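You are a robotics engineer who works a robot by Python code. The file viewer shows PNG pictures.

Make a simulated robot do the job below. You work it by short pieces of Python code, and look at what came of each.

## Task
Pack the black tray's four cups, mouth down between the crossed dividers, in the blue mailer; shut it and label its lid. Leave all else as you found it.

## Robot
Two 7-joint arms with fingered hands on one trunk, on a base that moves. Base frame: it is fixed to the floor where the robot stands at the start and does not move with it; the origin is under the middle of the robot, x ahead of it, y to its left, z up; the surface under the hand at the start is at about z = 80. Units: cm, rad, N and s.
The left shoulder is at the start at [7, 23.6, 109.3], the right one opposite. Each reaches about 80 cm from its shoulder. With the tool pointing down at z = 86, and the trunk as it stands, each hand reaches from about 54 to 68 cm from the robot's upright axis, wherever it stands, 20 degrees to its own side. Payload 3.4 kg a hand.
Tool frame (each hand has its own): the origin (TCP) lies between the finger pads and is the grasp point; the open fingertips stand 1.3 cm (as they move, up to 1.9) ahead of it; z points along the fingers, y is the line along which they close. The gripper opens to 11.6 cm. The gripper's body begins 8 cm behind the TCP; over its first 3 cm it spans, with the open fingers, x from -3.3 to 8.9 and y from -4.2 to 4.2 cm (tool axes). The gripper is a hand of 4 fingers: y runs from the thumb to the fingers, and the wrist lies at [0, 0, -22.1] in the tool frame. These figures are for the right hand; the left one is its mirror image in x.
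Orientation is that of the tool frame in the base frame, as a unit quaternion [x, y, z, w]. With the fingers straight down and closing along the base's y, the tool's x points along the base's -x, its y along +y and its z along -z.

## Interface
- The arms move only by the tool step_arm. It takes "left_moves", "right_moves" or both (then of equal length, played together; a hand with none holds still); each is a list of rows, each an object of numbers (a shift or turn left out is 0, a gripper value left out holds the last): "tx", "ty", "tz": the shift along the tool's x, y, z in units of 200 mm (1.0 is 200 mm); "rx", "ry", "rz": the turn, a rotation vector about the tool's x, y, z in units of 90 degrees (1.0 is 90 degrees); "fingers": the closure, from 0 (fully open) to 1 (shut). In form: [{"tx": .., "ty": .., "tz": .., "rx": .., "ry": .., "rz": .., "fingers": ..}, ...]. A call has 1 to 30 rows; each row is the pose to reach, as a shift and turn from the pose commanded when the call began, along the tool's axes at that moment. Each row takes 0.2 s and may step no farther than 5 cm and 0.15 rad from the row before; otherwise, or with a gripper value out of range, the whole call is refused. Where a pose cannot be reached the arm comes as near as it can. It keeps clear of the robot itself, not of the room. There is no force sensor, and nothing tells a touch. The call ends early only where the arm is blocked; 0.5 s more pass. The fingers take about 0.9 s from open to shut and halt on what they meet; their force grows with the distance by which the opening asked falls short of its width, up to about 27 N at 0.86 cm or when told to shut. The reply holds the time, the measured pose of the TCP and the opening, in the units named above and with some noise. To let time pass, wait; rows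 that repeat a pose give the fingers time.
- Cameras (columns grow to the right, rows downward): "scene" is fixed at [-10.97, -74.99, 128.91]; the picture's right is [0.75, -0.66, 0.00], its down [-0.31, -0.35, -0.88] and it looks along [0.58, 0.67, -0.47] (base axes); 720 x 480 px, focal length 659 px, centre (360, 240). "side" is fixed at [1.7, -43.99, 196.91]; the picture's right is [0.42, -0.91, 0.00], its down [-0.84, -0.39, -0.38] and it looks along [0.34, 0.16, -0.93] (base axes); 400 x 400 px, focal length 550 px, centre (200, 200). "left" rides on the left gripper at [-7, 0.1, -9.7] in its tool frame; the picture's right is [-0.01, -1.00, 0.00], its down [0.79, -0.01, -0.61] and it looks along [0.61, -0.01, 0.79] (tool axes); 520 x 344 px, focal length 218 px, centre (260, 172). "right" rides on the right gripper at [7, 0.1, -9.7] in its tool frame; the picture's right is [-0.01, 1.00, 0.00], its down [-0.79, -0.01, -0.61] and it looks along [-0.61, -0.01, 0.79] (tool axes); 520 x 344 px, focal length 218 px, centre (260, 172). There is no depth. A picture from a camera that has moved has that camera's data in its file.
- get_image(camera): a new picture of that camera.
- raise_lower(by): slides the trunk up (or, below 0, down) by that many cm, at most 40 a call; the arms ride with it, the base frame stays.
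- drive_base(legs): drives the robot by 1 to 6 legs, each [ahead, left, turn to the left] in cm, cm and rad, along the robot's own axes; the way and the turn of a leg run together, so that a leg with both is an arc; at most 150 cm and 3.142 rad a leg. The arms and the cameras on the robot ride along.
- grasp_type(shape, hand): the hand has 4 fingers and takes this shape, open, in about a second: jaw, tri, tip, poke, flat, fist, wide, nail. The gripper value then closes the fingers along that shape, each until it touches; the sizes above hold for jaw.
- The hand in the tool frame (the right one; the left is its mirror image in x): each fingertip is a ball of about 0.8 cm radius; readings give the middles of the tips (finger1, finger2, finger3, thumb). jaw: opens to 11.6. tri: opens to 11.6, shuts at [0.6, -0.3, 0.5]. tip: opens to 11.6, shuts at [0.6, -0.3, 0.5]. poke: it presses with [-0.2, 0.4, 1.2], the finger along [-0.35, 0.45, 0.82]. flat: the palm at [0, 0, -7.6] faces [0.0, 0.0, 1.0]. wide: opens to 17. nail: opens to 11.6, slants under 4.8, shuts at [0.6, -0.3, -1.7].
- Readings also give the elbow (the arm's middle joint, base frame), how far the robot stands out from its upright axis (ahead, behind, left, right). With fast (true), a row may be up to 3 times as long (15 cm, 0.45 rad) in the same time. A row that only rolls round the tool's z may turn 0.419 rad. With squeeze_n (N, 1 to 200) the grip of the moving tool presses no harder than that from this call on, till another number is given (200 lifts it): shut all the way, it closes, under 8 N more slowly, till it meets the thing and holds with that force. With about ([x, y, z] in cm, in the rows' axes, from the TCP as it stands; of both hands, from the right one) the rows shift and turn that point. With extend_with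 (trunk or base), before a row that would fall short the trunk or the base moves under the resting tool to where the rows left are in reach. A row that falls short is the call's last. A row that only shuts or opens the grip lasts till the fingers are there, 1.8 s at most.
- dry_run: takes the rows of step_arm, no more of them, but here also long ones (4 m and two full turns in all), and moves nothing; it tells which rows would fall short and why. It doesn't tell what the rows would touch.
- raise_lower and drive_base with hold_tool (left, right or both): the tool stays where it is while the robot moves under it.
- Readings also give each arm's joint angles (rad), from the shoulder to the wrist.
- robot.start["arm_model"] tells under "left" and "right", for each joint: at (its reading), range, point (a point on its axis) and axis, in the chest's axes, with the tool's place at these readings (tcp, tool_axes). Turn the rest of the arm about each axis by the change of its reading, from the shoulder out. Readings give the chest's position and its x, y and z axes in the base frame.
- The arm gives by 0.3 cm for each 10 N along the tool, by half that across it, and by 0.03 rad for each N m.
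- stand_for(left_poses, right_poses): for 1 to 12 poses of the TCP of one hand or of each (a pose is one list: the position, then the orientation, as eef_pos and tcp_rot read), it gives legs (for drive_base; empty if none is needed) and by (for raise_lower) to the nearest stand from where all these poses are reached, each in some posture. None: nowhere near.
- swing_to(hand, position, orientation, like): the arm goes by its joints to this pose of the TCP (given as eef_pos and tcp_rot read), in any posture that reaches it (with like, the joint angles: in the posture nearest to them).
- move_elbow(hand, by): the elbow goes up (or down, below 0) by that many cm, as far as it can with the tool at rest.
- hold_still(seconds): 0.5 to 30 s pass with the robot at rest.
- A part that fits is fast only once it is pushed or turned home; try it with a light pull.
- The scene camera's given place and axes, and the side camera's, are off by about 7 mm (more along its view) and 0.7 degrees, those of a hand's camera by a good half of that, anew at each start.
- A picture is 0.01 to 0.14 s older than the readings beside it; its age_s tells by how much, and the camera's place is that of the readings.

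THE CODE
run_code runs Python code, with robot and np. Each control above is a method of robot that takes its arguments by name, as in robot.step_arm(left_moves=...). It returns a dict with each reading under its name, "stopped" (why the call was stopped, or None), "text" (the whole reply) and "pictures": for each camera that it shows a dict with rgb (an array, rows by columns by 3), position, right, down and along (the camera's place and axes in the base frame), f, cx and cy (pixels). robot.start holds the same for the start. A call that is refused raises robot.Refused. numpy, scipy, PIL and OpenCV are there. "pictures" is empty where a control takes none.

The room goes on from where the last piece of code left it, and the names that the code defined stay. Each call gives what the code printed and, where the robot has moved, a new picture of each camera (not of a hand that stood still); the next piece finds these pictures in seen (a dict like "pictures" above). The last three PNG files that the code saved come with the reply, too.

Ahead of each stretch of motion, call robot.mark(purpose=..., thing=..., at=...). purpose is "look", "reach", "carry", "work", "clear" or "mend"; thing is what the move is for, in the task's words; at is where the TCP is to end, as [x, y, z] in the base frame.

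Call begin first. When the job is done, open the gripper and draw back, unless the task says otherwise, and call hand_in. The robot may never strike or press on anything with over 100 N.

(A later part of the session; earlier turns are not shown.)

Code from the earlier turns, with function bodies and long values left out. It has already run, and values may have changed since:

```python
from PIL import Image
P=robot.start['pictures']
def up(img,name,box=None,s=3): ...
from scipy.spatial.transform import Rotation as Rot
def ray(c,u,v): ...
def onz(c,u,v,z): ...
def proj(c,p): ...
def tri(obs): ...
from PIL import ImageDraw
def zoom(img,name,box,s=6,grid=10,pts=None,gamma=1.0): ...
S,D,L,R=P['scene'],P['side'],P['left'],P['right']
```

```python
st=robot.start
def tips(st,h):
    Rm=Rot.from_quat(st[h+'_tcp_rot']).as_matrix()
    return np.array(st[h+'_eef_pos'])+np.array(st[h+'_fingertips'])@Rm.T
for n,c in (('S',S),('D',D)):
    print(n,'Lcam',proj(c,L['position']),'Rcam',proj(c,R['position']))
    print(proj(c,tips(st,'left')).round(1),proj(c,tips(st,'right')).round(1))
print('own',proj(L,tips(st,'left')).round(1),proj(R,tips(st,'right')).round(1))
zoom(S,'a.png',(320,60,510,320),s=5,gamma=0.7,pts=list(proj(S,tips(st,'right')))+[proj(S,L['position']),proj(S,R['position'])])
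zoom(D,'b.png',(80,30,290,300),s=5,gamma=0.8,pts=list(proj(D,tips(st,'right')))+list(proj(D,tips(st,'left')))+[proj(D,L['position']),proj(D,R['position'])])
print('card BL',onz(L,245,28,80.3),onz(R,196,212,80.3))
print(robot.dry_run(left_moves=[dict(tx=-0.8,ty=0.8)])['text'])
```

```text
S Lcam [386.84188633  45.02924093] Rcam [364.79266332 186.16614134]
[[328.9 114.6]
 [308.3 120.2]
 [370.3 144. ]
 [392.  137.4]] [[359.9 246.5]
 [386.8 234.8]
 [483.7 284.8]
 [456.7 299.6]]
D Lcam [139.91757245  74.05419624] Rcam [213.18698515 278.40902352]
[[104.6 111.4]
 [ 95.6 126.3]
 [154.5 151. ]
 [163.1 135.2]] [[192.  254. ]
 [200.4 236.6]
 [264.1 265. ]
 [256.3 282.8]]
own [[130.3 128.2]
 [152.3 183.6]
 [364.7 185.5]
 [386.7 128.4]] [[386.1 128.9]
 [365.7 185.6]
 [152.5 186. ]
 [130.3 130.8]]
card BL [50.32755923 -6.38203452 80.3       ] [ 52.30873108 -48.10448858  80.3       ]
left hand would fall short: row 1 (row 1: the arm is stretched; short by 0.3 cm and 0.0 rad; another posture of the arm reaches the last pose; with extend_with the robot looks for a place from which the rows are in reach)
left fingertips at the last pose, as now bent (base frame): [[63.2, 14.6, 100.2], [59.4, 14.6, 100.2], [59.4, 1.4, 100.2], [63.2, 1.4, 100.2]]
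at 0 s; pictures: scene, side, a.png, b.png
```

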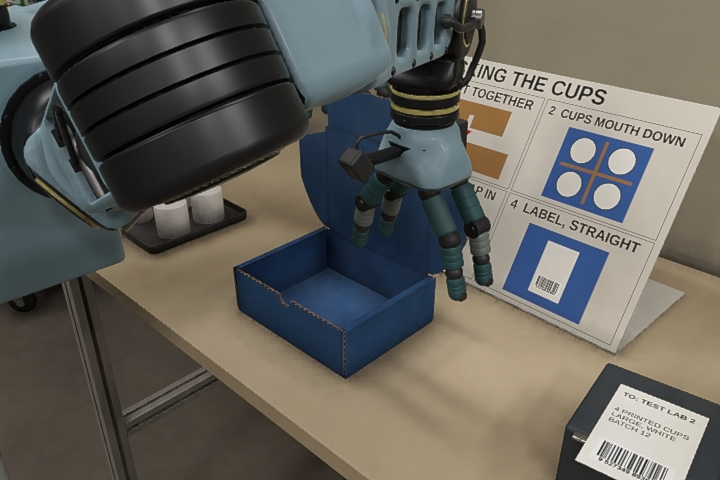

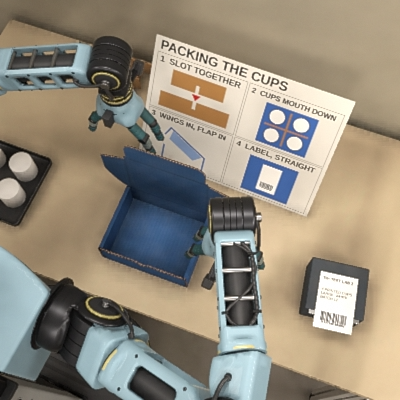

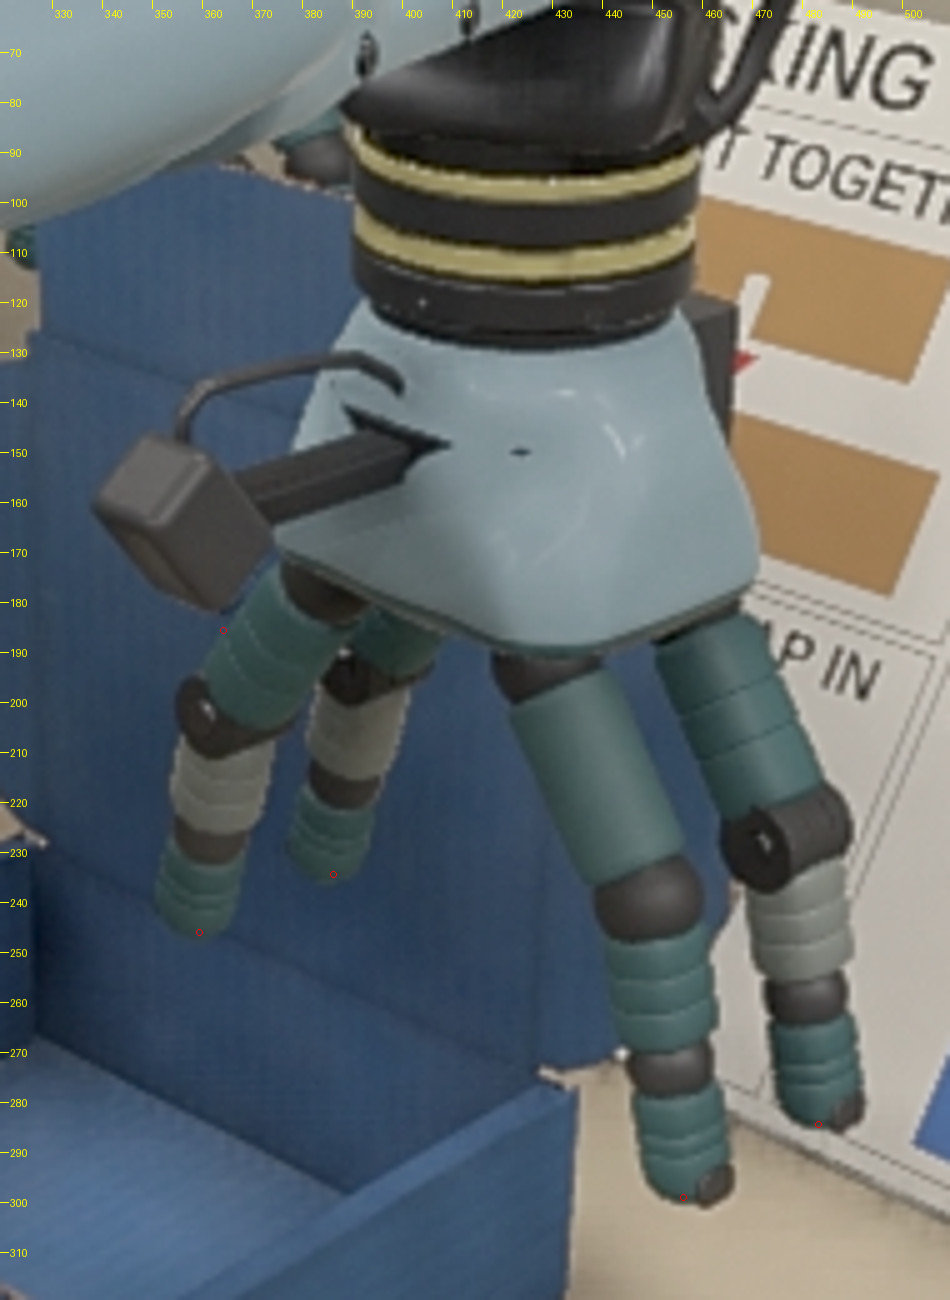

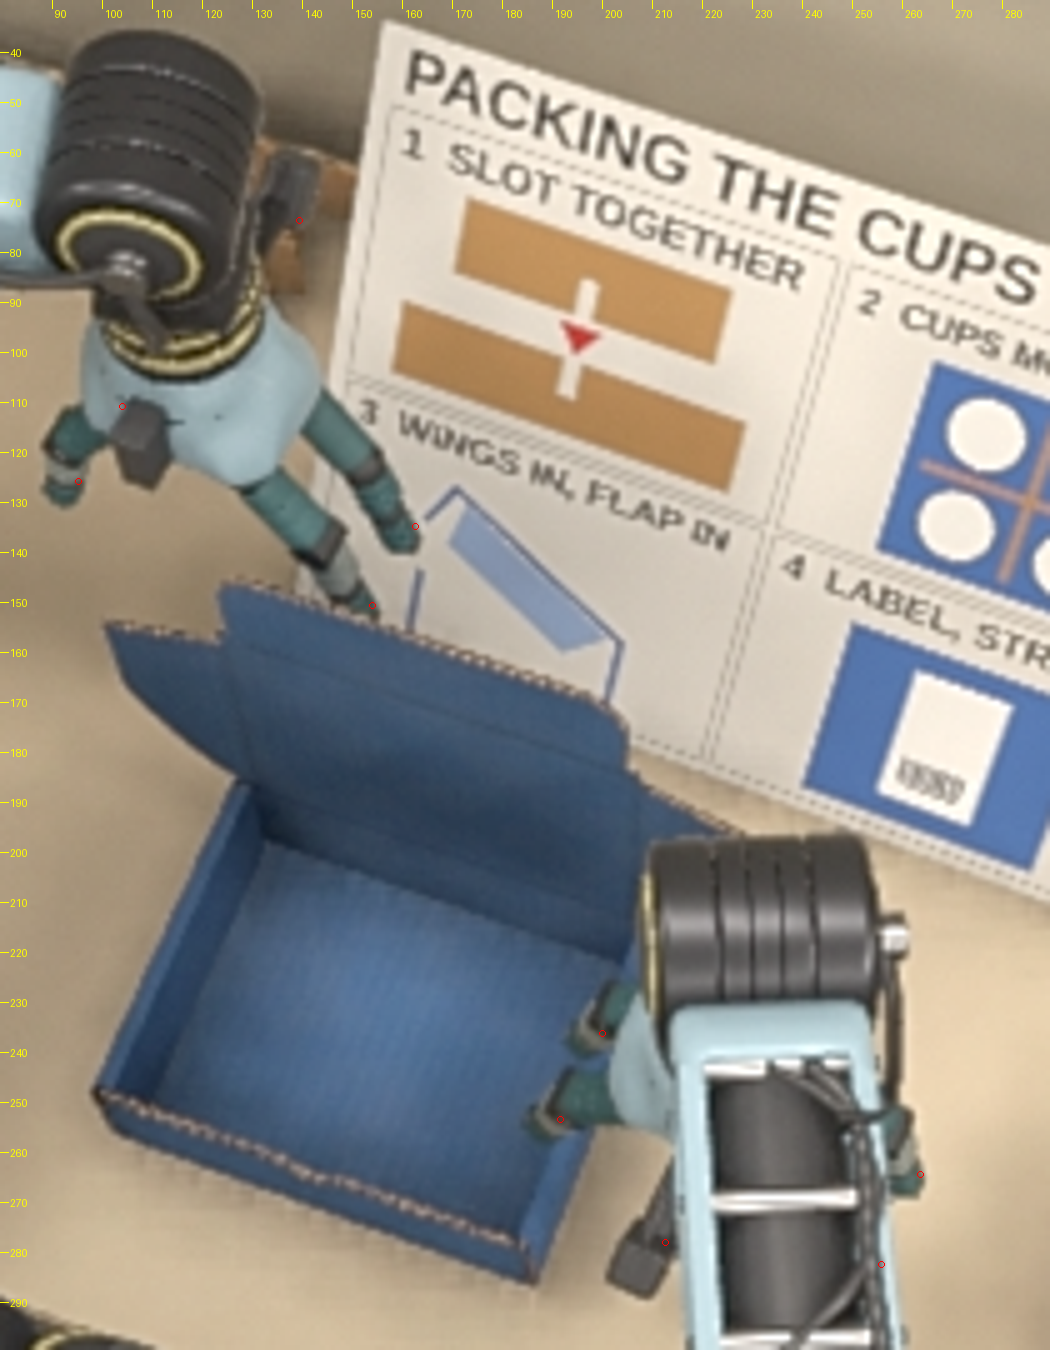

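```python
from scipy.spatial.transform import Slerp
from scipy.optimize import least_squares
AM=robot.start['arm_model']
def fk(h,q,st_=None,chest=None):
    st_=st_ or st
    m=AM[h]; Rr=np.eye(3); t=np.zeros(3); pts=[]
    for i in range(7):
        a=np.array(m['axis'][i]);a=a/np.linalg.norm(a);p=np.array(m['point'][i])
        pts.append(Rr@p+t)
        Ri=Rot.from_rotvec(a*(q[i]-m['at'][i])).as_matrix()
        t=t+Rr@(p-Ri@p); Rr=Rr@Ri
    C=np.array(st_['chest axes']).T; c0=np.array(st_['chest position'])
    if chest is not None: c0,C=chest
    tcp=Rr@np.array(m['tcp'])+t; T=Rr@np.array(m['tool_axes']).T
    return C@tcp+c0, C@T, np.array(pts)@C.T+c0
for h in ('left','right'):
    p,T,pts=fk(h,st[h+'_joint angles']); print(p,pts.round(1), np.linalg.norm(pts[3]-pts[1]),np.linalg.norm(pts[5]-pts[3]))
def RD(yaw,tilt=0,tdir=0):
    # tool down; yaw deg: turn about base z from the start orientation; then the fingers are leaned by tilt toward the heading tdir
    r=Rot.from_euler('z',yaw,degrees=True)*Rot.from_quat([0,1,0,0])
    a=np.radians(tdir); ax=np.array([np.sin(a),-np.cos(a),0])
    return Rot.from_rotvec(ax*np.radians(tilt))*r
CMD={h:[np.array(st[h+'_eef_pos']),Rot.from_quat(st[h+'_tcp_rot'])] for h in ('left','right')}
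FING={'left':0.,'right':0.}
def sync(h=None):
    for k in ([h] if h else ['left','right']):
        CMD[k]=[np.array(st[k+'_eef_pos']),Rot.from_quat(st[k+'_tcp_rot'])]
def row(h,p,r,f=None):
    p0,r0=CMD[h]; d=r0.inv().apply(np.array(p,float)-p0)/20; w=(r0.inv()*r).as_rotvec()/(np.pi/2)
    o=dict(tx=d[0],ty=d[1],tz=d[2],rx=w[0],ry=w[1],rz=w[2])
    o={k:float(v) for k,v in o.items()}
    if f is not None: o['fingers']=float(np.clip(f,0,1))
    return o
def path(h,wps,step=3.5,astep=0.13,n=None,start=None):
    # wps: (pos, rot or None, fingers or None[, step]) -> list of poses
    p,r=CMD[h]; f=FING[h]; out=[]
    if start is not None: p,r,f=start
    for w in wps:
        p1=np.array(w[0],float) if w[0] is not None else p
        r1=w[1] if len(w)>1 and w[1] is not None else r
        f1=w[2] if len(w)>2 and w[2] is not None else f
        sp=w[3] if len(w)>3 else step
        k=max(1,int(np.ceil(np.linalg.norm(p1-p)/sp-1e-6)),int(np.ceil((r.inv()*r1).magnitude()/astep-1e-6)))
        if len(w)>4: k=w[4]
        dv=(r.inv()*r1).as_rotvec()
        for i in range(1,k+1):
            s=i/k; out.append((p+(p1-p)*s, r*Rot.from_rotvec(dv*s), f+(f1-f)*s))
        p,r,f=p1,r1,f1
    return out
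LOG=[]
def show(hs=('left','right')):
    for h in hs:
        r=Rot.from_quat(st[h+'_tcp_rot'])
        print(h,'pos',st[h+'_eef_pos'],'err',(np.array(st[h+'_eef_pos'])-CMD[h][0]).round(2),'rerr',np.degrees((r*CMD[h][1].inv()).as_rotvec()).round(1),'open',st[h+'_opening'],'q',st[h+'_joint angles'],'elbow',st[h+'_elbow'])
    print('t',st['time_s'],'stopped',st['stopped'],'base',st['robot x, y, heading'],'chest',st['chest position'])
def play(left=None,right=None,dry=False,quiet=False,**kw):
    global st
    Pz={'left':left,'right':right}; Pz={k:list(v) for k,v in Pz.items() if v}
    n=max(len(v) for v in Pz.values())
    for v in Pz.values(): v+= [v[-1]]*(n-len(v))
    if dry:
        idx=list(range(n)) if n<=30 else list(np.linspace(0,n-1,30).round().astype(int))
        print(robot.dry_run(**{h+'_moves':[row(h,*v[i]) for i in idx] for h,v in Pz.items()})['text']); return
    for i in range(0,n,30):
        res=robot.step_arm(**{h+'_moves':[row(h,*x) for x in v[i:i+30]] for h,v in Pz.items()},**kw)
        st=res; LOG.append(res)
        for h,v in Pz.items():
            x=v[i:i+30][-1]; CMD[h]=[np.array(x[0]),x[1]]; FING[h]=x[2]
        extra=[l for l in res['text'].split('\n') if l.split(':')[0] not in res and not l.startswith('at ')]
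        if extra: print('TEXT',extra)
        if res['stopped']:
            print('STOPPED',res['stopped']); show(Pz.keys()); 
            for h in Pz: sync(h)
            raise RuntimeError('stopped')
    if not quiet: show(Pz.keys())
    return res
pl=path('left',[((54,13,102),RD(90),0.5)])
play(left=pl,dry=True)
for z in (102,112,124): print(proj(D,(54,13,z)))
print('table edge',onz(S,85,280,80.3),onz(S,360,478,80.3),onz(L,50,228,80.3),onz(L,240,221,80.3))
print(robot.stand_for(left_poses=[[66,4,86]+list(RD(90).as_quat()),[32,-20,86]+list(RD(90).as_quat())])['text'])
```

```text
[ 45.19516967  -7.85171711 100.8829497 ] [[  7.   17.1 109.4]
 [  7.   23.7 109.4]
 [ 15.1  23.2 111. ]
 [ 33.6  19.2 115. ]
 [ 39.1  11.2 117.8]
 [ 45.1  -7.8 123. ]
 [ 45.2  -7.8 117.5]] 27.506650960535456 30.484118869205055
[ 30.12955   -36.2252367  97.3579658] [[  7.  -16.8 109.4]
 [  7.  -23.5 109.4]
 [  4.7 -30.6 112.8]
 [  2.  -47.8 121.2]
 [ 11.8 -45.6 121.5]
 [ 30.1 -36.2 119.5]
 [ 30.1 -36.2 114. ]] 27.50230102312811 30.48077905310503
every row is in reach
left fingertips at the last pose, as now bent (base frame): [[47.2, 14.9, 101.5], [47.2, 11.1, 101.5], [60.4, 11.1, 101.6], [60.4, 14.9, 101.5]]
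[57.50041662 56.46809631]
[45.0222511  24.15520581]
[ 26.82510289 -22.96730237]
table edge [12.34155198 10.79531307 80.3       ] [ 18.16693412 -41.68429079  80.3       ] [13.65532611 37.12360875 80.3       ] [16.39068113 -4.21645416 80.3       ]
legs: [[7.5, -7.5, 0.0], [0.0, 0.0, -0.262]]
by: 0.0
at 0 s; pictures: scene, side
```

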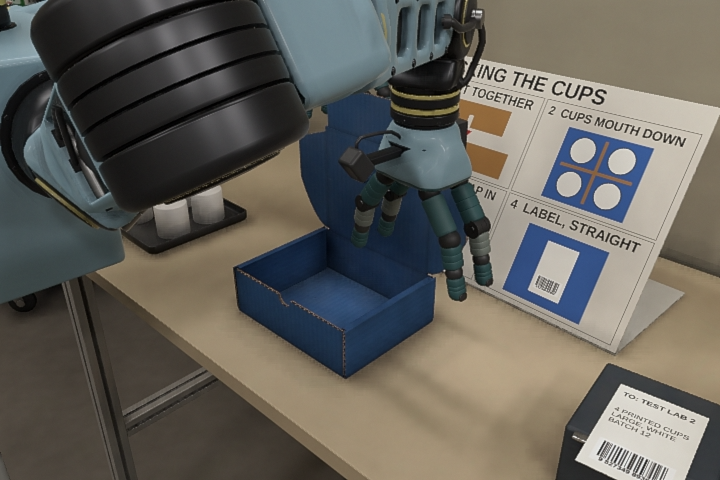

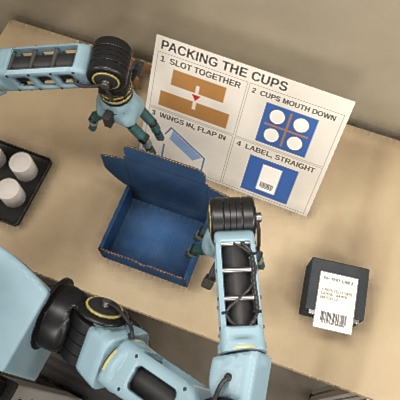

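```python
robot.mark(purpose="reach",thing="dividers",at=[55,16,100])
pl=path('left',[((55,16,100),RD(94),0.5)])
r1=play(left=pl)
print(r1['text'])
```

```text
left pos [54.91, 16.12, 100.07] err [-0.09  0.12  0.07] rerr [ 0.1 -0.1  0.1] open 5.82 q [1.803, 0.515, -1.508, 1.262, -1.431, 1.796, 0.841] elbow [31.39, 34.57, 115.26]
t 4.0 stopped None base [-0.01, -0.22, -0.005] chest [0.22, 0.02, 109.05]
time_s: 4.0
left_eef_pos: [54.91, 16.12, 100.07]
left_tcp_rot: [0.732, -0.681, 0.0, -0.001]
left_opening: 5.82
left_shape: jaw
left_fingertips: [[-1.96, 3.72, 0.47], [1.88, 3.76, 0.5], [1.91, -3.67, 0.57], [-1.9, -3.58, 0.49]]
left_joint angles: [1.803, 0.515, -1.508, 1.262, -1.431, 1.796, 0.841]
left_elbow: [31.39, 34.57, 115.26]
right_eef_pos: [30.3, -36.62, 97.11]
right_tcp_rot: [0.001, 1.0, 0.001, -0.001]
right_opening: 11.61
right_shape: jaw
right_fingertips: [[1.89, 6.63, 0.53], [-1.9, 6.63, 0.45], [-1.87, -6.59, 0.49], [1.89, -6.59, 0.52]]
right_joint angles: [0.616, 2.087, -0.407, 2.321, 2.058, -1.477, -1.103]
right_elbow: [1.84, -47.89, 120.95]
left joints allow a turn about the tool's z of: [3.84, -2.094]
trunk travel left (down, up): [-60.0, 34.0]
robot x, y, heading: [-0.01, -0.22, -0.005]
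stands out: [61.7, 26.3, 41.2, 55.6]
chest position: [0.22, 0.02, 109.05]
chest axes: [[1.0, 0.0, -0.0022], [0.0, 1.0, 0.0007], [0.0022, -0.0007, 1.0]]
at 4 s; pictures: scene, left, side
```

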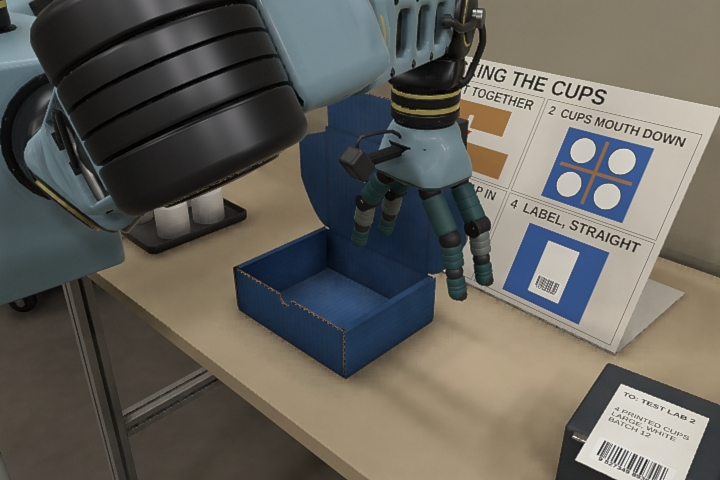

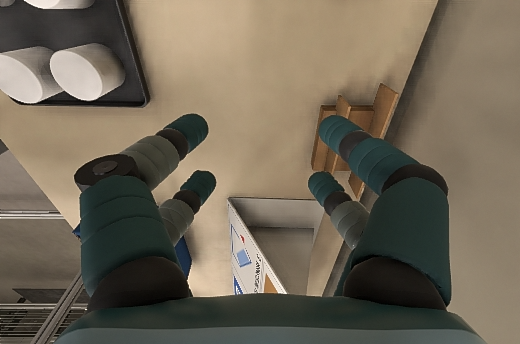

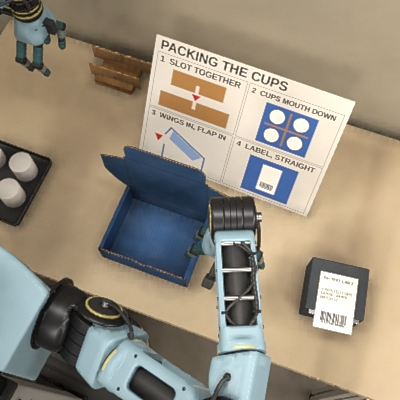

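```python
L1,D1,S1=seen['left'],seen['side'],seen['scene']
zoom(D1,'a.png',(80,35,160,100),s=14,gamma=0.7,grid=5)
zoom(L1,'b.png',(295,70,415,210),s=9,gamma=0.7,grid=5)
zoom(L1,'c.png',(0,0,170,130),s=7,gamma=0.8)
```

```text
at 4 s; pictures: a.png, b.png, c.png
```

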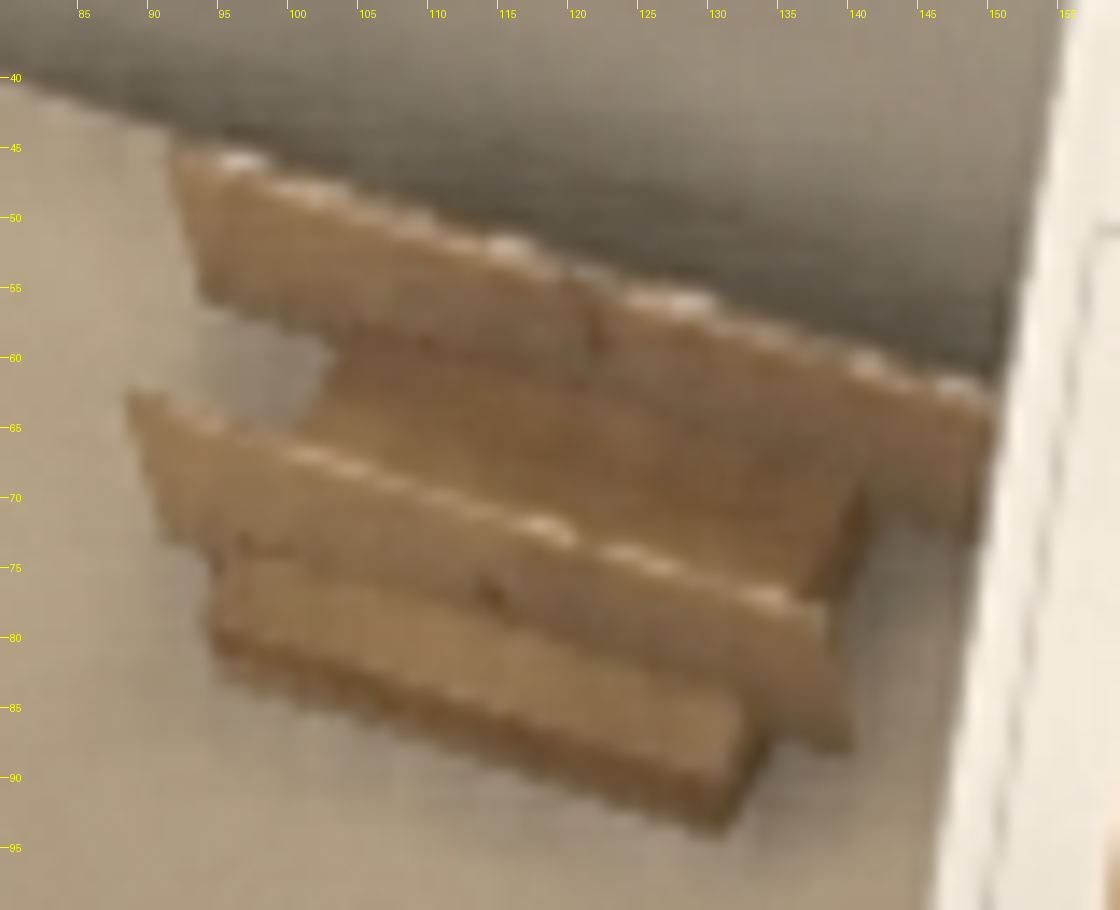

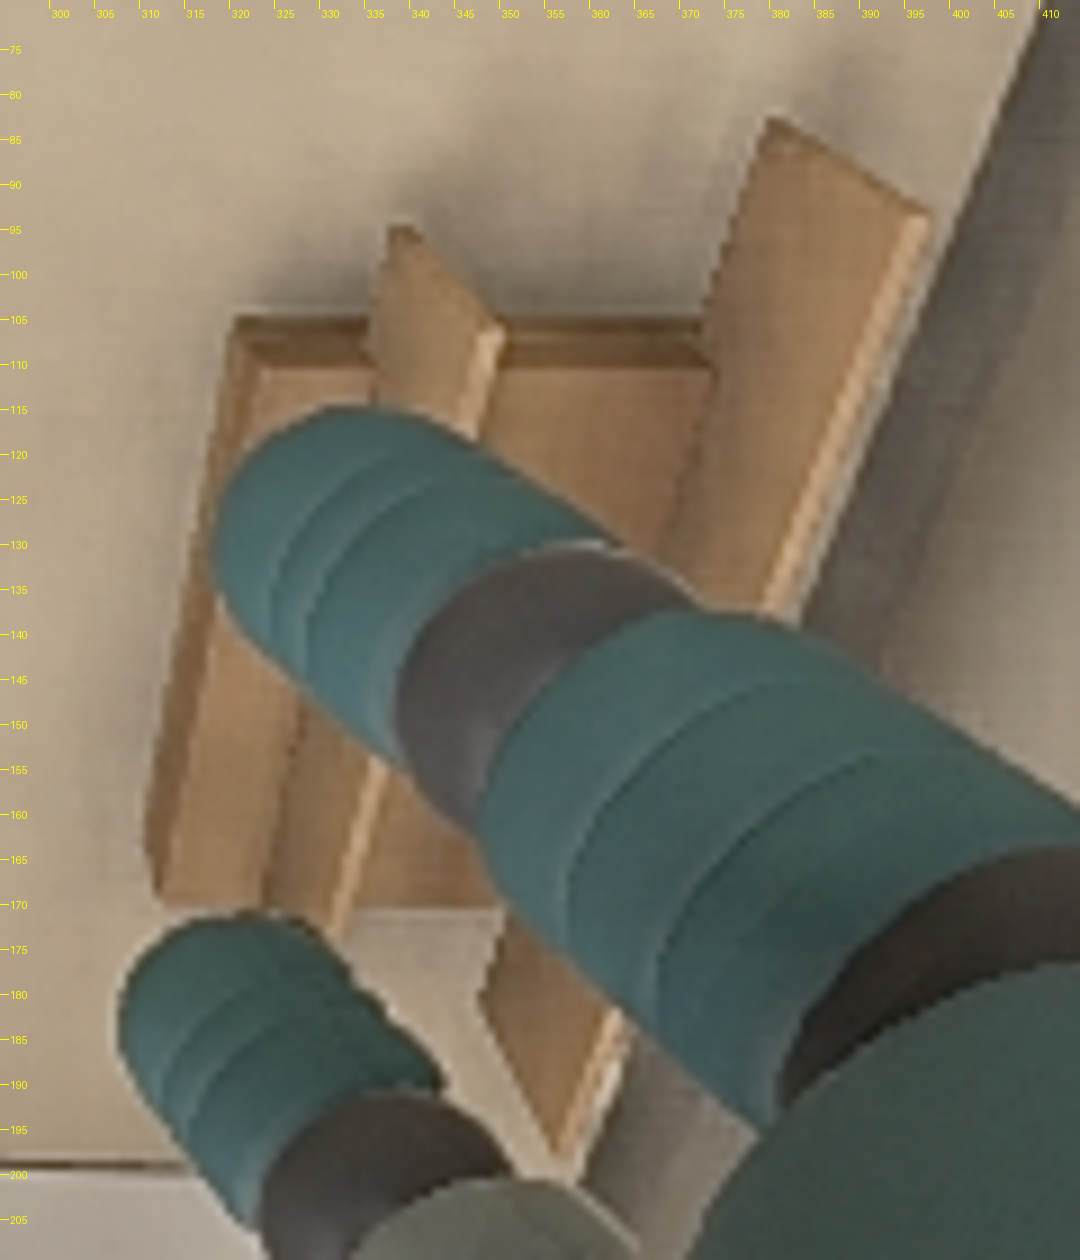

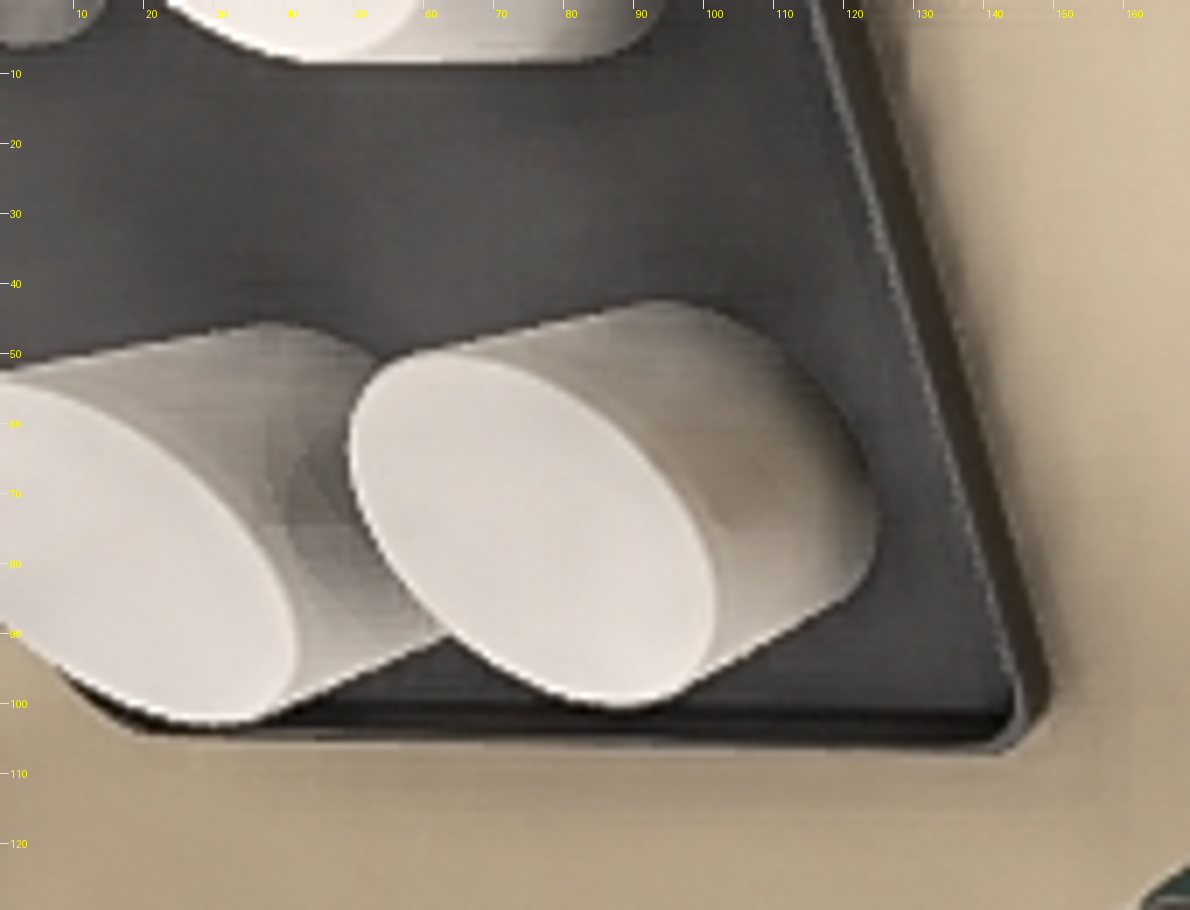

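```python
VIEWS={'S':('scene',S),'D':('side',D),'L':('left',L),'R':('right',R),'L1':('left',L1)}
OBS={
'FLt':{'S':(233.3,267.5),'D':(98.4,248.4)},
'FRb':{'S':(345.8,378.7),'R':(327.5,32.5),'D':(187.4,287)},
'FRt':{'S':(345.8,332.2),'R':(345.5,39.3)},
'BRt':{'S':(435.8,277.5),'R':(326.5,189.3),'L':(439.3,125.5)},
'BRb':{'S':(433,320.3),'R':(316.5,161.3),'L':(410.8,105.8)},
'FLb':{'S':(239.2,309.5),'D':(103,256)},
'BLib':{'S':(327,267.5),'D':(133.4,198)},
'BLt':{'S':(324.5,226.7),'L':(271.3,135.5),'D':(127.6,186.4)},
'LwB':{'L':(225,211.8),'D':(100.6,154.6),'S':(300,134.5)},
'LwA':{'L':(232.5,167.5),'D':(105,166.4)},
'lidTL':{'L':(296.5,237.5),'S':(325.5,126.5)},
'cardBL':{'L':(244.8,28),'L1':(228,197.5)},
'cardBR':{'S':(616,353.5),'D':(307,216),'R':(196,212)},
'rackLt':{'D':(94.6,79.9),'L1':(324.1,110.8)},
'rackLb':{'D':(95.4,83.7),'L1':(321.1,105.2)},
'rackRt':{'D':(131.6,91.1),'L1':(313,170.6)},
'rackRb':{'D':(131.6,94.9),'L1':(310.9,162.8)},
'longLt':{'D':(91.9,45.4),'L1':(397.2,93.7)},
'longLb':{'D':(94.5,56.6),'L1':(380.6,83.1)},
'shortLt':{'D':(88.9,63.1),'L1':(349.7,106.4)},
'shortLb':{'D':(91.6,73.6),'L1':(338.6,95.2)},
'labTL':{'S':(620.5,384),'D':(320.5,271)},
'labTR':{'S':(709,418),'D':(359,277)},
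'labBL':{'S':(575.5,460),'D':(313,326),'R':(7,72.5)},
}
t0l,t0r=tips(robot.start,'left'),tips(robot.start,'right')
KNOWN=[('S',t0r[0],(359.6,240.6),1.5),('S',t0r[1],(386.4,229.6),1.5),('S',t0r[2],(483,279),1.5),('S',t0r[3],(456.4,293.6),1.5),
('D',t0l[1],(92.6,127.6),1),('D',t0l[3],(160.6,137.4),1),('D',t0r[1],(197.4,238),1),('D',t0r[0],(189,254.6),1),('D',t0r[2],(261,266),1)]
FLAT=['FRb','BRb','FLb','rackLb','rackRb']
CAMS=['scene','side','left','right']
CAL={k:np.zeros(6) for k in CAMS}
def fix(c,name,x=None):
    x=CAL[name] if x is None else x
    A=np.array([c['right'],c['down'],c['along']],float).T
    u,_,vt=np.linalg.svd(A);A=u@vt
    B=A@Rot.from_rotvec(x[3:]).as_matrix()
    o=dict(c); o['position']=np.array(c['position'])+A@x[:3]; o['right'],o['down'],o['along']=B.T
    return o
def ba(verbose=True):
    global PT,ZT
    names=list(OBS)
    p0=[tri([(fix(VIEWS[v][1],VIEWS[v][0]),*uv) for v,uv in OBS[n].items()])[0] for n in names]
    hv=[v for v in VIEWS if VIEWS[v][0] in('left','right')]
    def unpack(x):
        cal={k:x[6*i:6*i+6] for i,k in enumerate(CAMS)}
        cams={}
        for v,(k,c) in VIEWS.items():
            e=x[25+6*hv.index(v):31+6*hv.index(v)] if v in hv else 0
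            cams[v]=fix(c,k,cal[k]+e)
        return cal,cams,x[25+6*len(hv):].reshape(-1,3)
    def res(x):
        cal,cams,pts=unpack(x); r=[]
        for n,p in zip(names,pts):
            for v,uv in OBS[n].items(): r+=list((proj(cams[v],p)-uv)/0.7)
        for v,p,uv,s in KNOWN: r+=list((proj(cams[v],p)-uv)/s)
        for n in FLAT: r.append((pts[names.index(n)][2]-x[24])/0.08)
        for k in CAMS:
            s=1 if k in('scene','side') else 0.55
            r+=list(cal[k]/(s*np.array([.45,.45,.8,.008,.008,.008])))
        r+=list(x[25:25+6*len(hv)]/np.tile([.06,.06,.06,.002,.002,.002],len(hv)))
        return np.array(r)
    x0=np.concatenate([np.concatenate([CAL[k] for k in CAMS]),[80],np.zeros(6*len(hv)),np.ravel(p0)])
    o=least_squares(res,x0,loss='soft_l1',f_scale=1.5)
    cal,cams,pts=unpack(o.x); CAL.update(cal); PT=dict(zip(names,pts)); ZT=o.x[24]
    print('table',ZT.round(2)); 
    for k in CAMS: print(k,cal[k][:3].round(2),np.degrees(cal[k][3:]).round(2))
    if verbose:
        for n in names: print(n,PT[n].round(2),{v:(proj(cams[v],PT[n])-uv).round(1).tolist() for v,uv in OBS[n].items()})
        for v,p,uv,s in KNOWN: print(v,(proj(cams[v],p)-uv).round(1),end='; ')
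    return cams
C=ba()
```

```text
table 80.19
scene [0.06 0.04 0.54] [-0.44  0.03  0.3 ]
side [ 0.16 -0.34 -0.35] [-0.06  0.23  0.15]
left [-0.12  0.07 -0.24] [ 0.08 -0.19 -0.1 ]
right [-0.55 -0.07  0.94] [-0.06 -0.13 -0.15]
FLt [ 24.38 -10.58  86.44] {'S': [0.1, -0.0], 'D': [-0.1, 0.1]}
FRb [ 25.99 -30.37  80.17] {'S': [-0.0, -0.2], 'R': [-0.1, -0.0], 'D': [-0.2, 0.1]}
FRt [ 25.9  -30.59  86.68] {'S': [-0.2, -0.0], 'R': [-0.1, 0.1]}
BRt [ 41.35 -29.29  86.56] {'S': [-0.1, 0.2], 'R': [-0.0, 0.3], 'L': [-0.0, 0.1]}
BRb [ 41.45 -29.23  80.24] {'S': [0.4, -0.3], 'R': [-0.3, -0.9], 'L': [-0.6, -0.3]}
FLb [ 24.52 -10.61  80.15] {'S': [-0.2, -0.7], 'D': [0.5, 0.4]}
BLib [ 39.59 -10.2   80.26] {'S': [0.3, -0.0], 'D': [-0.4, 0.2]}
BLt [39.79 -9.45 86.47] {'S': [-0.7, 0.2], 'L': [0.7, -0.2], 'D': [-0.3, -0.9]}
LwB [39.5  -5.27 98.88] {'L': [-0.0, 0.3], 'D': [0.1, -0.9], 'S': [0.1, 0.8]}
LwA [39.52 -5.23 92.93] {'L': [-0.1, 0.0], 'D': [0.2, 0.1]}
lidTL [ 39.75 -10.59 101.37] {'L': [-0.0, 0.0], 'S': [0.0, 0.0]}
cardBL [50.44 -6.08 80.35] {'L': [0.0, -0.1], 'L1': [-0.1, -0.0]}
cardBR [ 51.92 -48.27  80.6 ] {'S': [-0.0, 0.2], 'D': [0.2, 0.7], 'R': [0.4, 0.7]}
rackLt [63.56 12.6  81.95] {'D': [0.2, -0.3], 'L1': [-0.2, -0.1]}
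rackLb [63.53 12.72 80.19] {'D': [0.2, -0.1], 'L1': [-0.1, -0.1]}
rackRt [64.35  2.7  82.03] {'D': [0.0, -0.1], 'L1': [-0.0, -0.0]}
rackRb [64.31  2.93 80.19] {'D': [-0.1, 0.1], 'L1': [0.1, 0.0]}
longLt [70.17 16.43 85.29] {'D': [-0.2, 0.6], 'L1': [0.2, 0.1]}
longLb [70.11 16.46 81.09] {'D': [-0.0, 0.0], 'L1': [0.0, 0.0]}
shortLt [65.32 14.58 85.3 ] {'D': [-0.1, 0.2], 'L1': [0.1, 0.0]}
shortLb [65.18 14.56 81.21] {'D': [0.0, -0.0], 'L1': [-0.0, -0.0]}
labTL [ 38.96 -54.76  87.61] {'S': [-0.2, 0.0], 'D': [0.6, -0.1]}
labTR [ 40.97 -62.13  87.36] {'S': [0.3, -0.0], 'D': [-0.8, 0.1]}
labBL [ 27.81 -57.15  87.59] {'S': [0.0, -0.1], 'D': [0.3, -0.1], 'R': [0.1, -0.2]}
S [-0.6  0.5]; S [-0.4 -0.4]; S [1. 0.]; S [0.4 0.4]; D [0.1 0.2]; D [-0.6 -0.8]; D [ 0.1 -0.3]; D [0.2 0.4]; D [-0.  -0.2];
at 4 s; pictures: none, as the robot has not moved
```

```python
cD=fix(D1,'side');cL=fix(L1,'left');cS=fix(S,'scene')
print('long far top',onz(cL,357.4,200.6,85.29),'far bottom',onz(cL,348.3,180.6,81.09))
print('long slot',onz(cD,121.7,54.3,85.29),' right',onz(cD,150.5,63,85.29))
print('short far top',onz(cD,139.1,78.6,85.3),onz(cD,141.1,88.9,81.2))
print('table back',onz(cL,410,70,80.19),onz(cL,384,140,80.19),onz(cL,437,0,80.19),onz(cD,80,39.5,80.19),onz(cD,400,141,80.19))
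for z in (112,116,120): print('chest',z,onz(cD,48,289,z),onz(cD,0,247,z))
o,d=ray(cS,123,258)
for y in (-15,-12,-9): print('chest low',o+d*(y-o[1])/d[1])
o,d=ray(cS,75,283)
for x in (15,17,20): print('leg',o+d*(x-o[0])/d[0])
q94=list(RD(94.4).as_quat());q184=list(RD(184.4).as_quat())
print(robot.stand_for(left_poses=[[70.8,7.7,84.3]+q94,[70.8,7.7,91]+q94,[32.9,-20,84]+q94,[32.9,-20,84]+q184])['text'])
print(robot.stand_for(left_poses=[[70.8,7.7,84.3]+q94,[70.8,7.7,91]+q94])['text'])
qc=list(RD(184.4,18,4.4).as_quat())
print(robot.stand_for(left_poses=[[27.8,14.8,85]+qc,[33.4,21.5,85]+qc,[37,-24,85]+qc,[29,-15,85]+qc])['text'])
up(L1['rgb'],'a.png',s=2.5)
```

```text
long far top [71.54873667 -0.22813158 85.29      ] far bottom [71.24037898  0.39993    81.09      ]
long slot [71.06109011  8.49826475 85.29      ]  right [71.71724593  0.87963713 85.29      ]
short far top [66.48980094  1.3519445  85.3       ] [66.34342152  1.17848824 81.2       ]
table back [73.65608178 18.10332876 80.19      ] [74.62550048  8.10678691 80.19      ] [73.08936919 25.06108783 80.19      ] [73.81334442 22.97168831 80.19      ] [ 79.75996376 -61.86389407  80.19      ]
chest 112 [ 10.06746339 -14.29909606 112.        ] [ 12.80082729  -3.71137828 112.        ]
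chest 116 [  9.68640639 -15.69350929 116.        ] [ 12.2916836   -5.60193682 116.        ]
chest 120 [  9.30534938 -17.08792252 120.        ] [ 11.78253991  -7.49249536 120.        ]
chest low [  9.61497565 -15.          95.34734305]
chest low [ 10.63227508 -12.          93.67468839]
chest low [11.6495745  -9.         92.00203373]
leg [15.         26.05829285 70.9608509 ]
leg [17.         33.92156721 66.46002398]
leg [20.         45.71647876 59.7087836 ]
legs: [[15.0, 0.0, 0.0], [0.0, 0.0, -0.262]]
by: 0.0
legs: [[15.0, 0.0, 0.0], [0.0, 0.0, -0.262]]
by: 0.0
legs: [[-7.5, -22.5, 0.0]]
by: 0.0
at 4 s; pictures: scene, side, a.png
```

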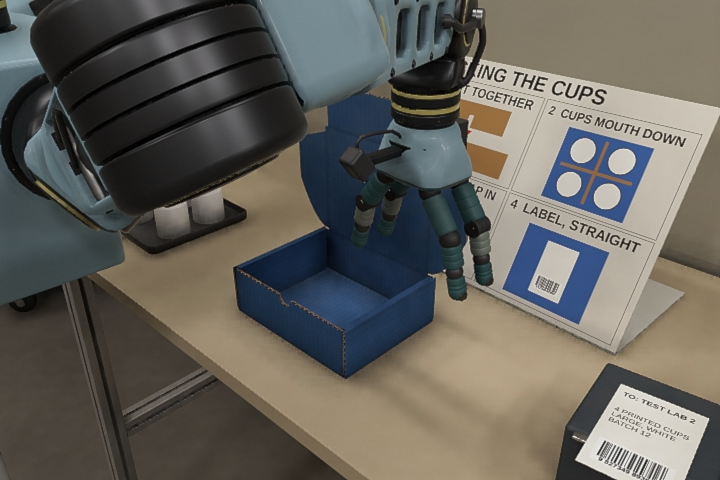

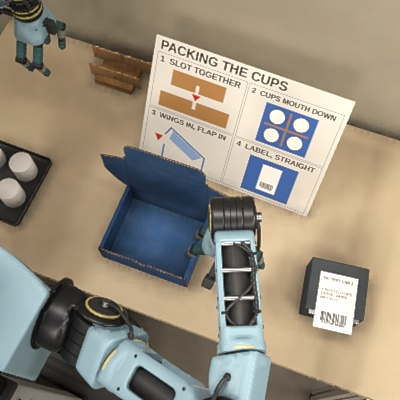

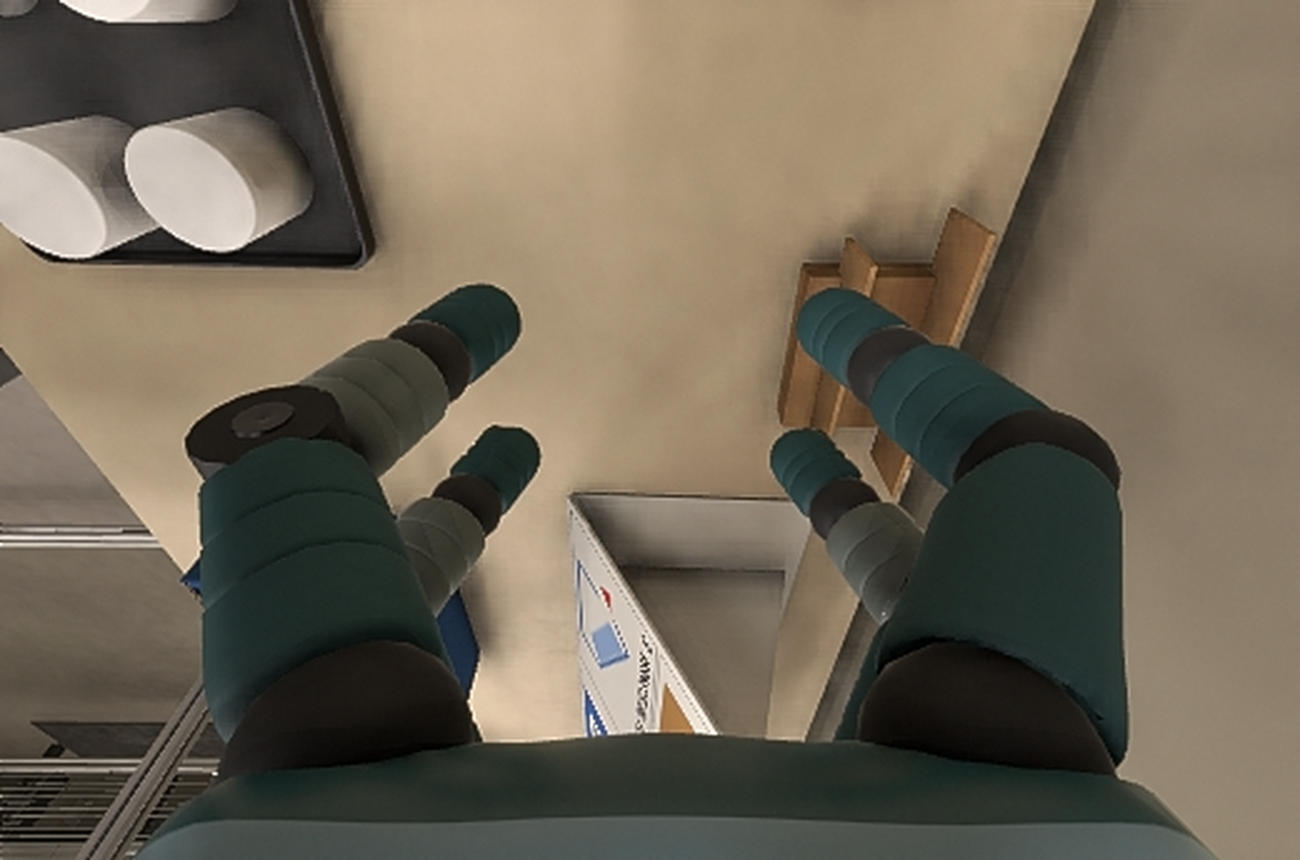

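```python
robot.mark(purpose="reach",thing="long divider",at=[70.85,8.3,84.3])
st=robot.drive_base(legs=[[3,0,-0.384]],hold_tool='both')
print(st['text']); show()
```

```text
time_s: 8.0
left_eef_pos: [55.03, 16.16, 100.06]
left_tcp_rot: [0.732, -0.681, 0.001, -0.001]
left_opening: 5.82
left_shape: jaw
left_fingertips: [[-1.96, 3.72, 0.47], [1.88, 3.76, 0.5], [1.91, -3.67, 0.57], [-1.9, -3.58, 0.49]]
left_joint angles: [1.82, 1.293, -1.438, 1.874, -1.389, 1.901, 1.068]
left_elbow: [36.69, 38.77, 112.02]
right_eef_pos: [30.31, -36.47, 97.09]
right_tcp_rot: [0.001, 1.0, 0.0, -0.002]
right_opening: 11.61
right_shape: jaw
right_fingertips: [[1.89, 6.63, 0.53], [-1.9, 6.63, 0.45], [-1.87, -6.59, 0.49], [1.89, -6.59, 0.52]]
right_joint angles: [-0.379, 2.307, 0.562, 2.122, 2.194, -1.286, -1.147]
right_elbow: [2.42, -46.53, 126.25]
trunk travel left (down, up): [-59.8, 34.2]
robot x, y, heading: [2.89, -0.42, -0.382]
stands out: [49.2, 26.3, 55.7, 50.4]
chest position: [3.12, -0.69, 109.15]
chest axes: [[0.9275, -0.3739, -0.0021], [0.3739, 0.9275, -0.0004], [0.0021, -0.0004, 1.0]]
left pos [55.03, 16.16, 100.06] err [0.03 0.16 0.06] rerr [ 0.  -0.2  0.1] open 5.82 q [1.82, 1.293, -1.438, 1.874, -1.389, 1.901, 1.068] elbow [36.69, 38.77, 112.02]
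right pos [30.31, -36.47, 97.09] err [0.04 0.15 0.01] rerr [-0.1  0.1  0. ] open 11.61 q [-0.379, 2.307, 0.562, 2.122, 2.194, -1.286, -1.147] elbow [2.42, -46.53, 126.25]
t 8.0 stopped None base [2.89, -0.42, -0.382] chest [3.12, -0.69, 109.15]
at 8 s; pictures: scene, side
```

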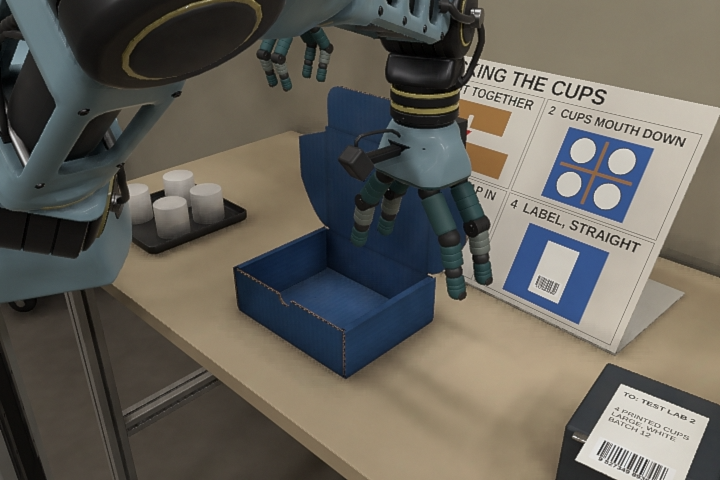

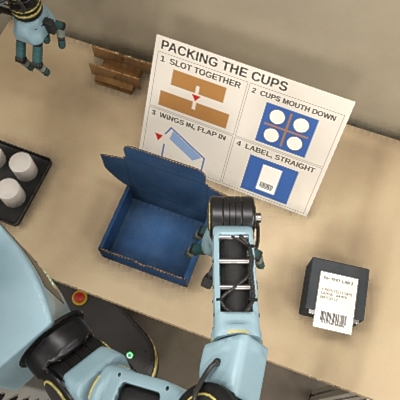

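```python
S2=seen['scene']
pl=path('left',[((68.5,8.2,91),RD(94.5),0.72)],step=3)
play(left=pl,dry=True)
r=play(left=pl)
print(st['left_fingertips'])
```

```text
every row is in reach
left fingertips at the last pose, as now bent (base frame): [[64.6, 9.9, 90.7], [64.9, 6.1, 90.7], [72.3, 6.7, 90.7], [72.0, 10.4, 90.7]]
left pos [68.51, 8.35, 91.18] err [0.01 0.15 0.18] rerr [ 0.  -0.2 -0. ] open 3.26 q [1.627, 0.803, -1.52, 1.182, -1.573, 1.667, 0.84] elbow [44.33, 27.4, 110.45]
t 10.6 stopped None base [2.89, -0.42, -0.382] chest [3.17, -0.74, 109.15]
[[-1.88, 2.43, 0.34], [1.96, 2.43, 0.36], [1.98, -2.36, 0.39], [-1.85, -2.43, 0.46]]
at 11 s; pictures: scene, left, side
```

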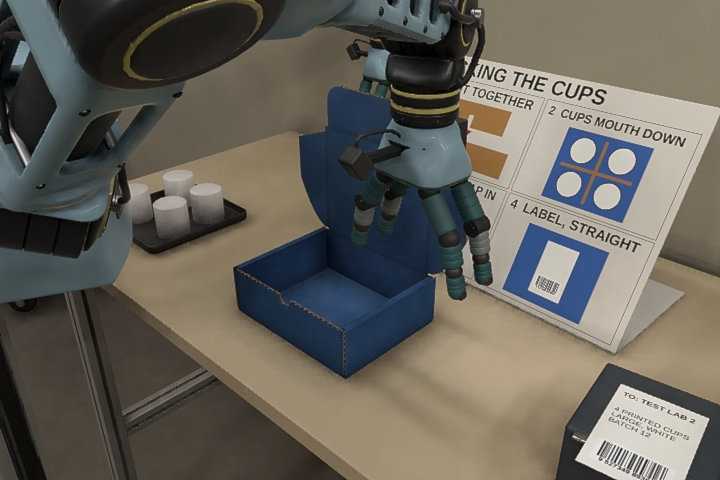

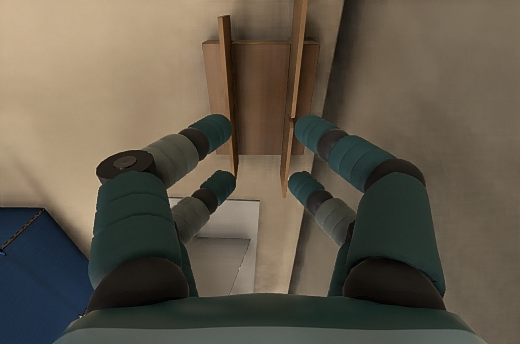

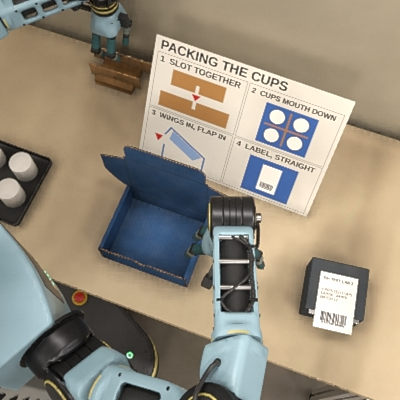

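```python
L2=seen['left']; stL2=st
zoom(L2,'a.png',(190,0,350,110),s=9,gamma=0.7,grid=10)
zoom(L2,'b.png',(190,100,350,220),s=9,gamma=0.6,grid=10,pts=proj(fix(L2,'left'),tips(st,'left')))
up(L2['rgb'],'c.png',s=2.5)
```

```text
at 11 s; pictures: a.png, b.png, c.png
```

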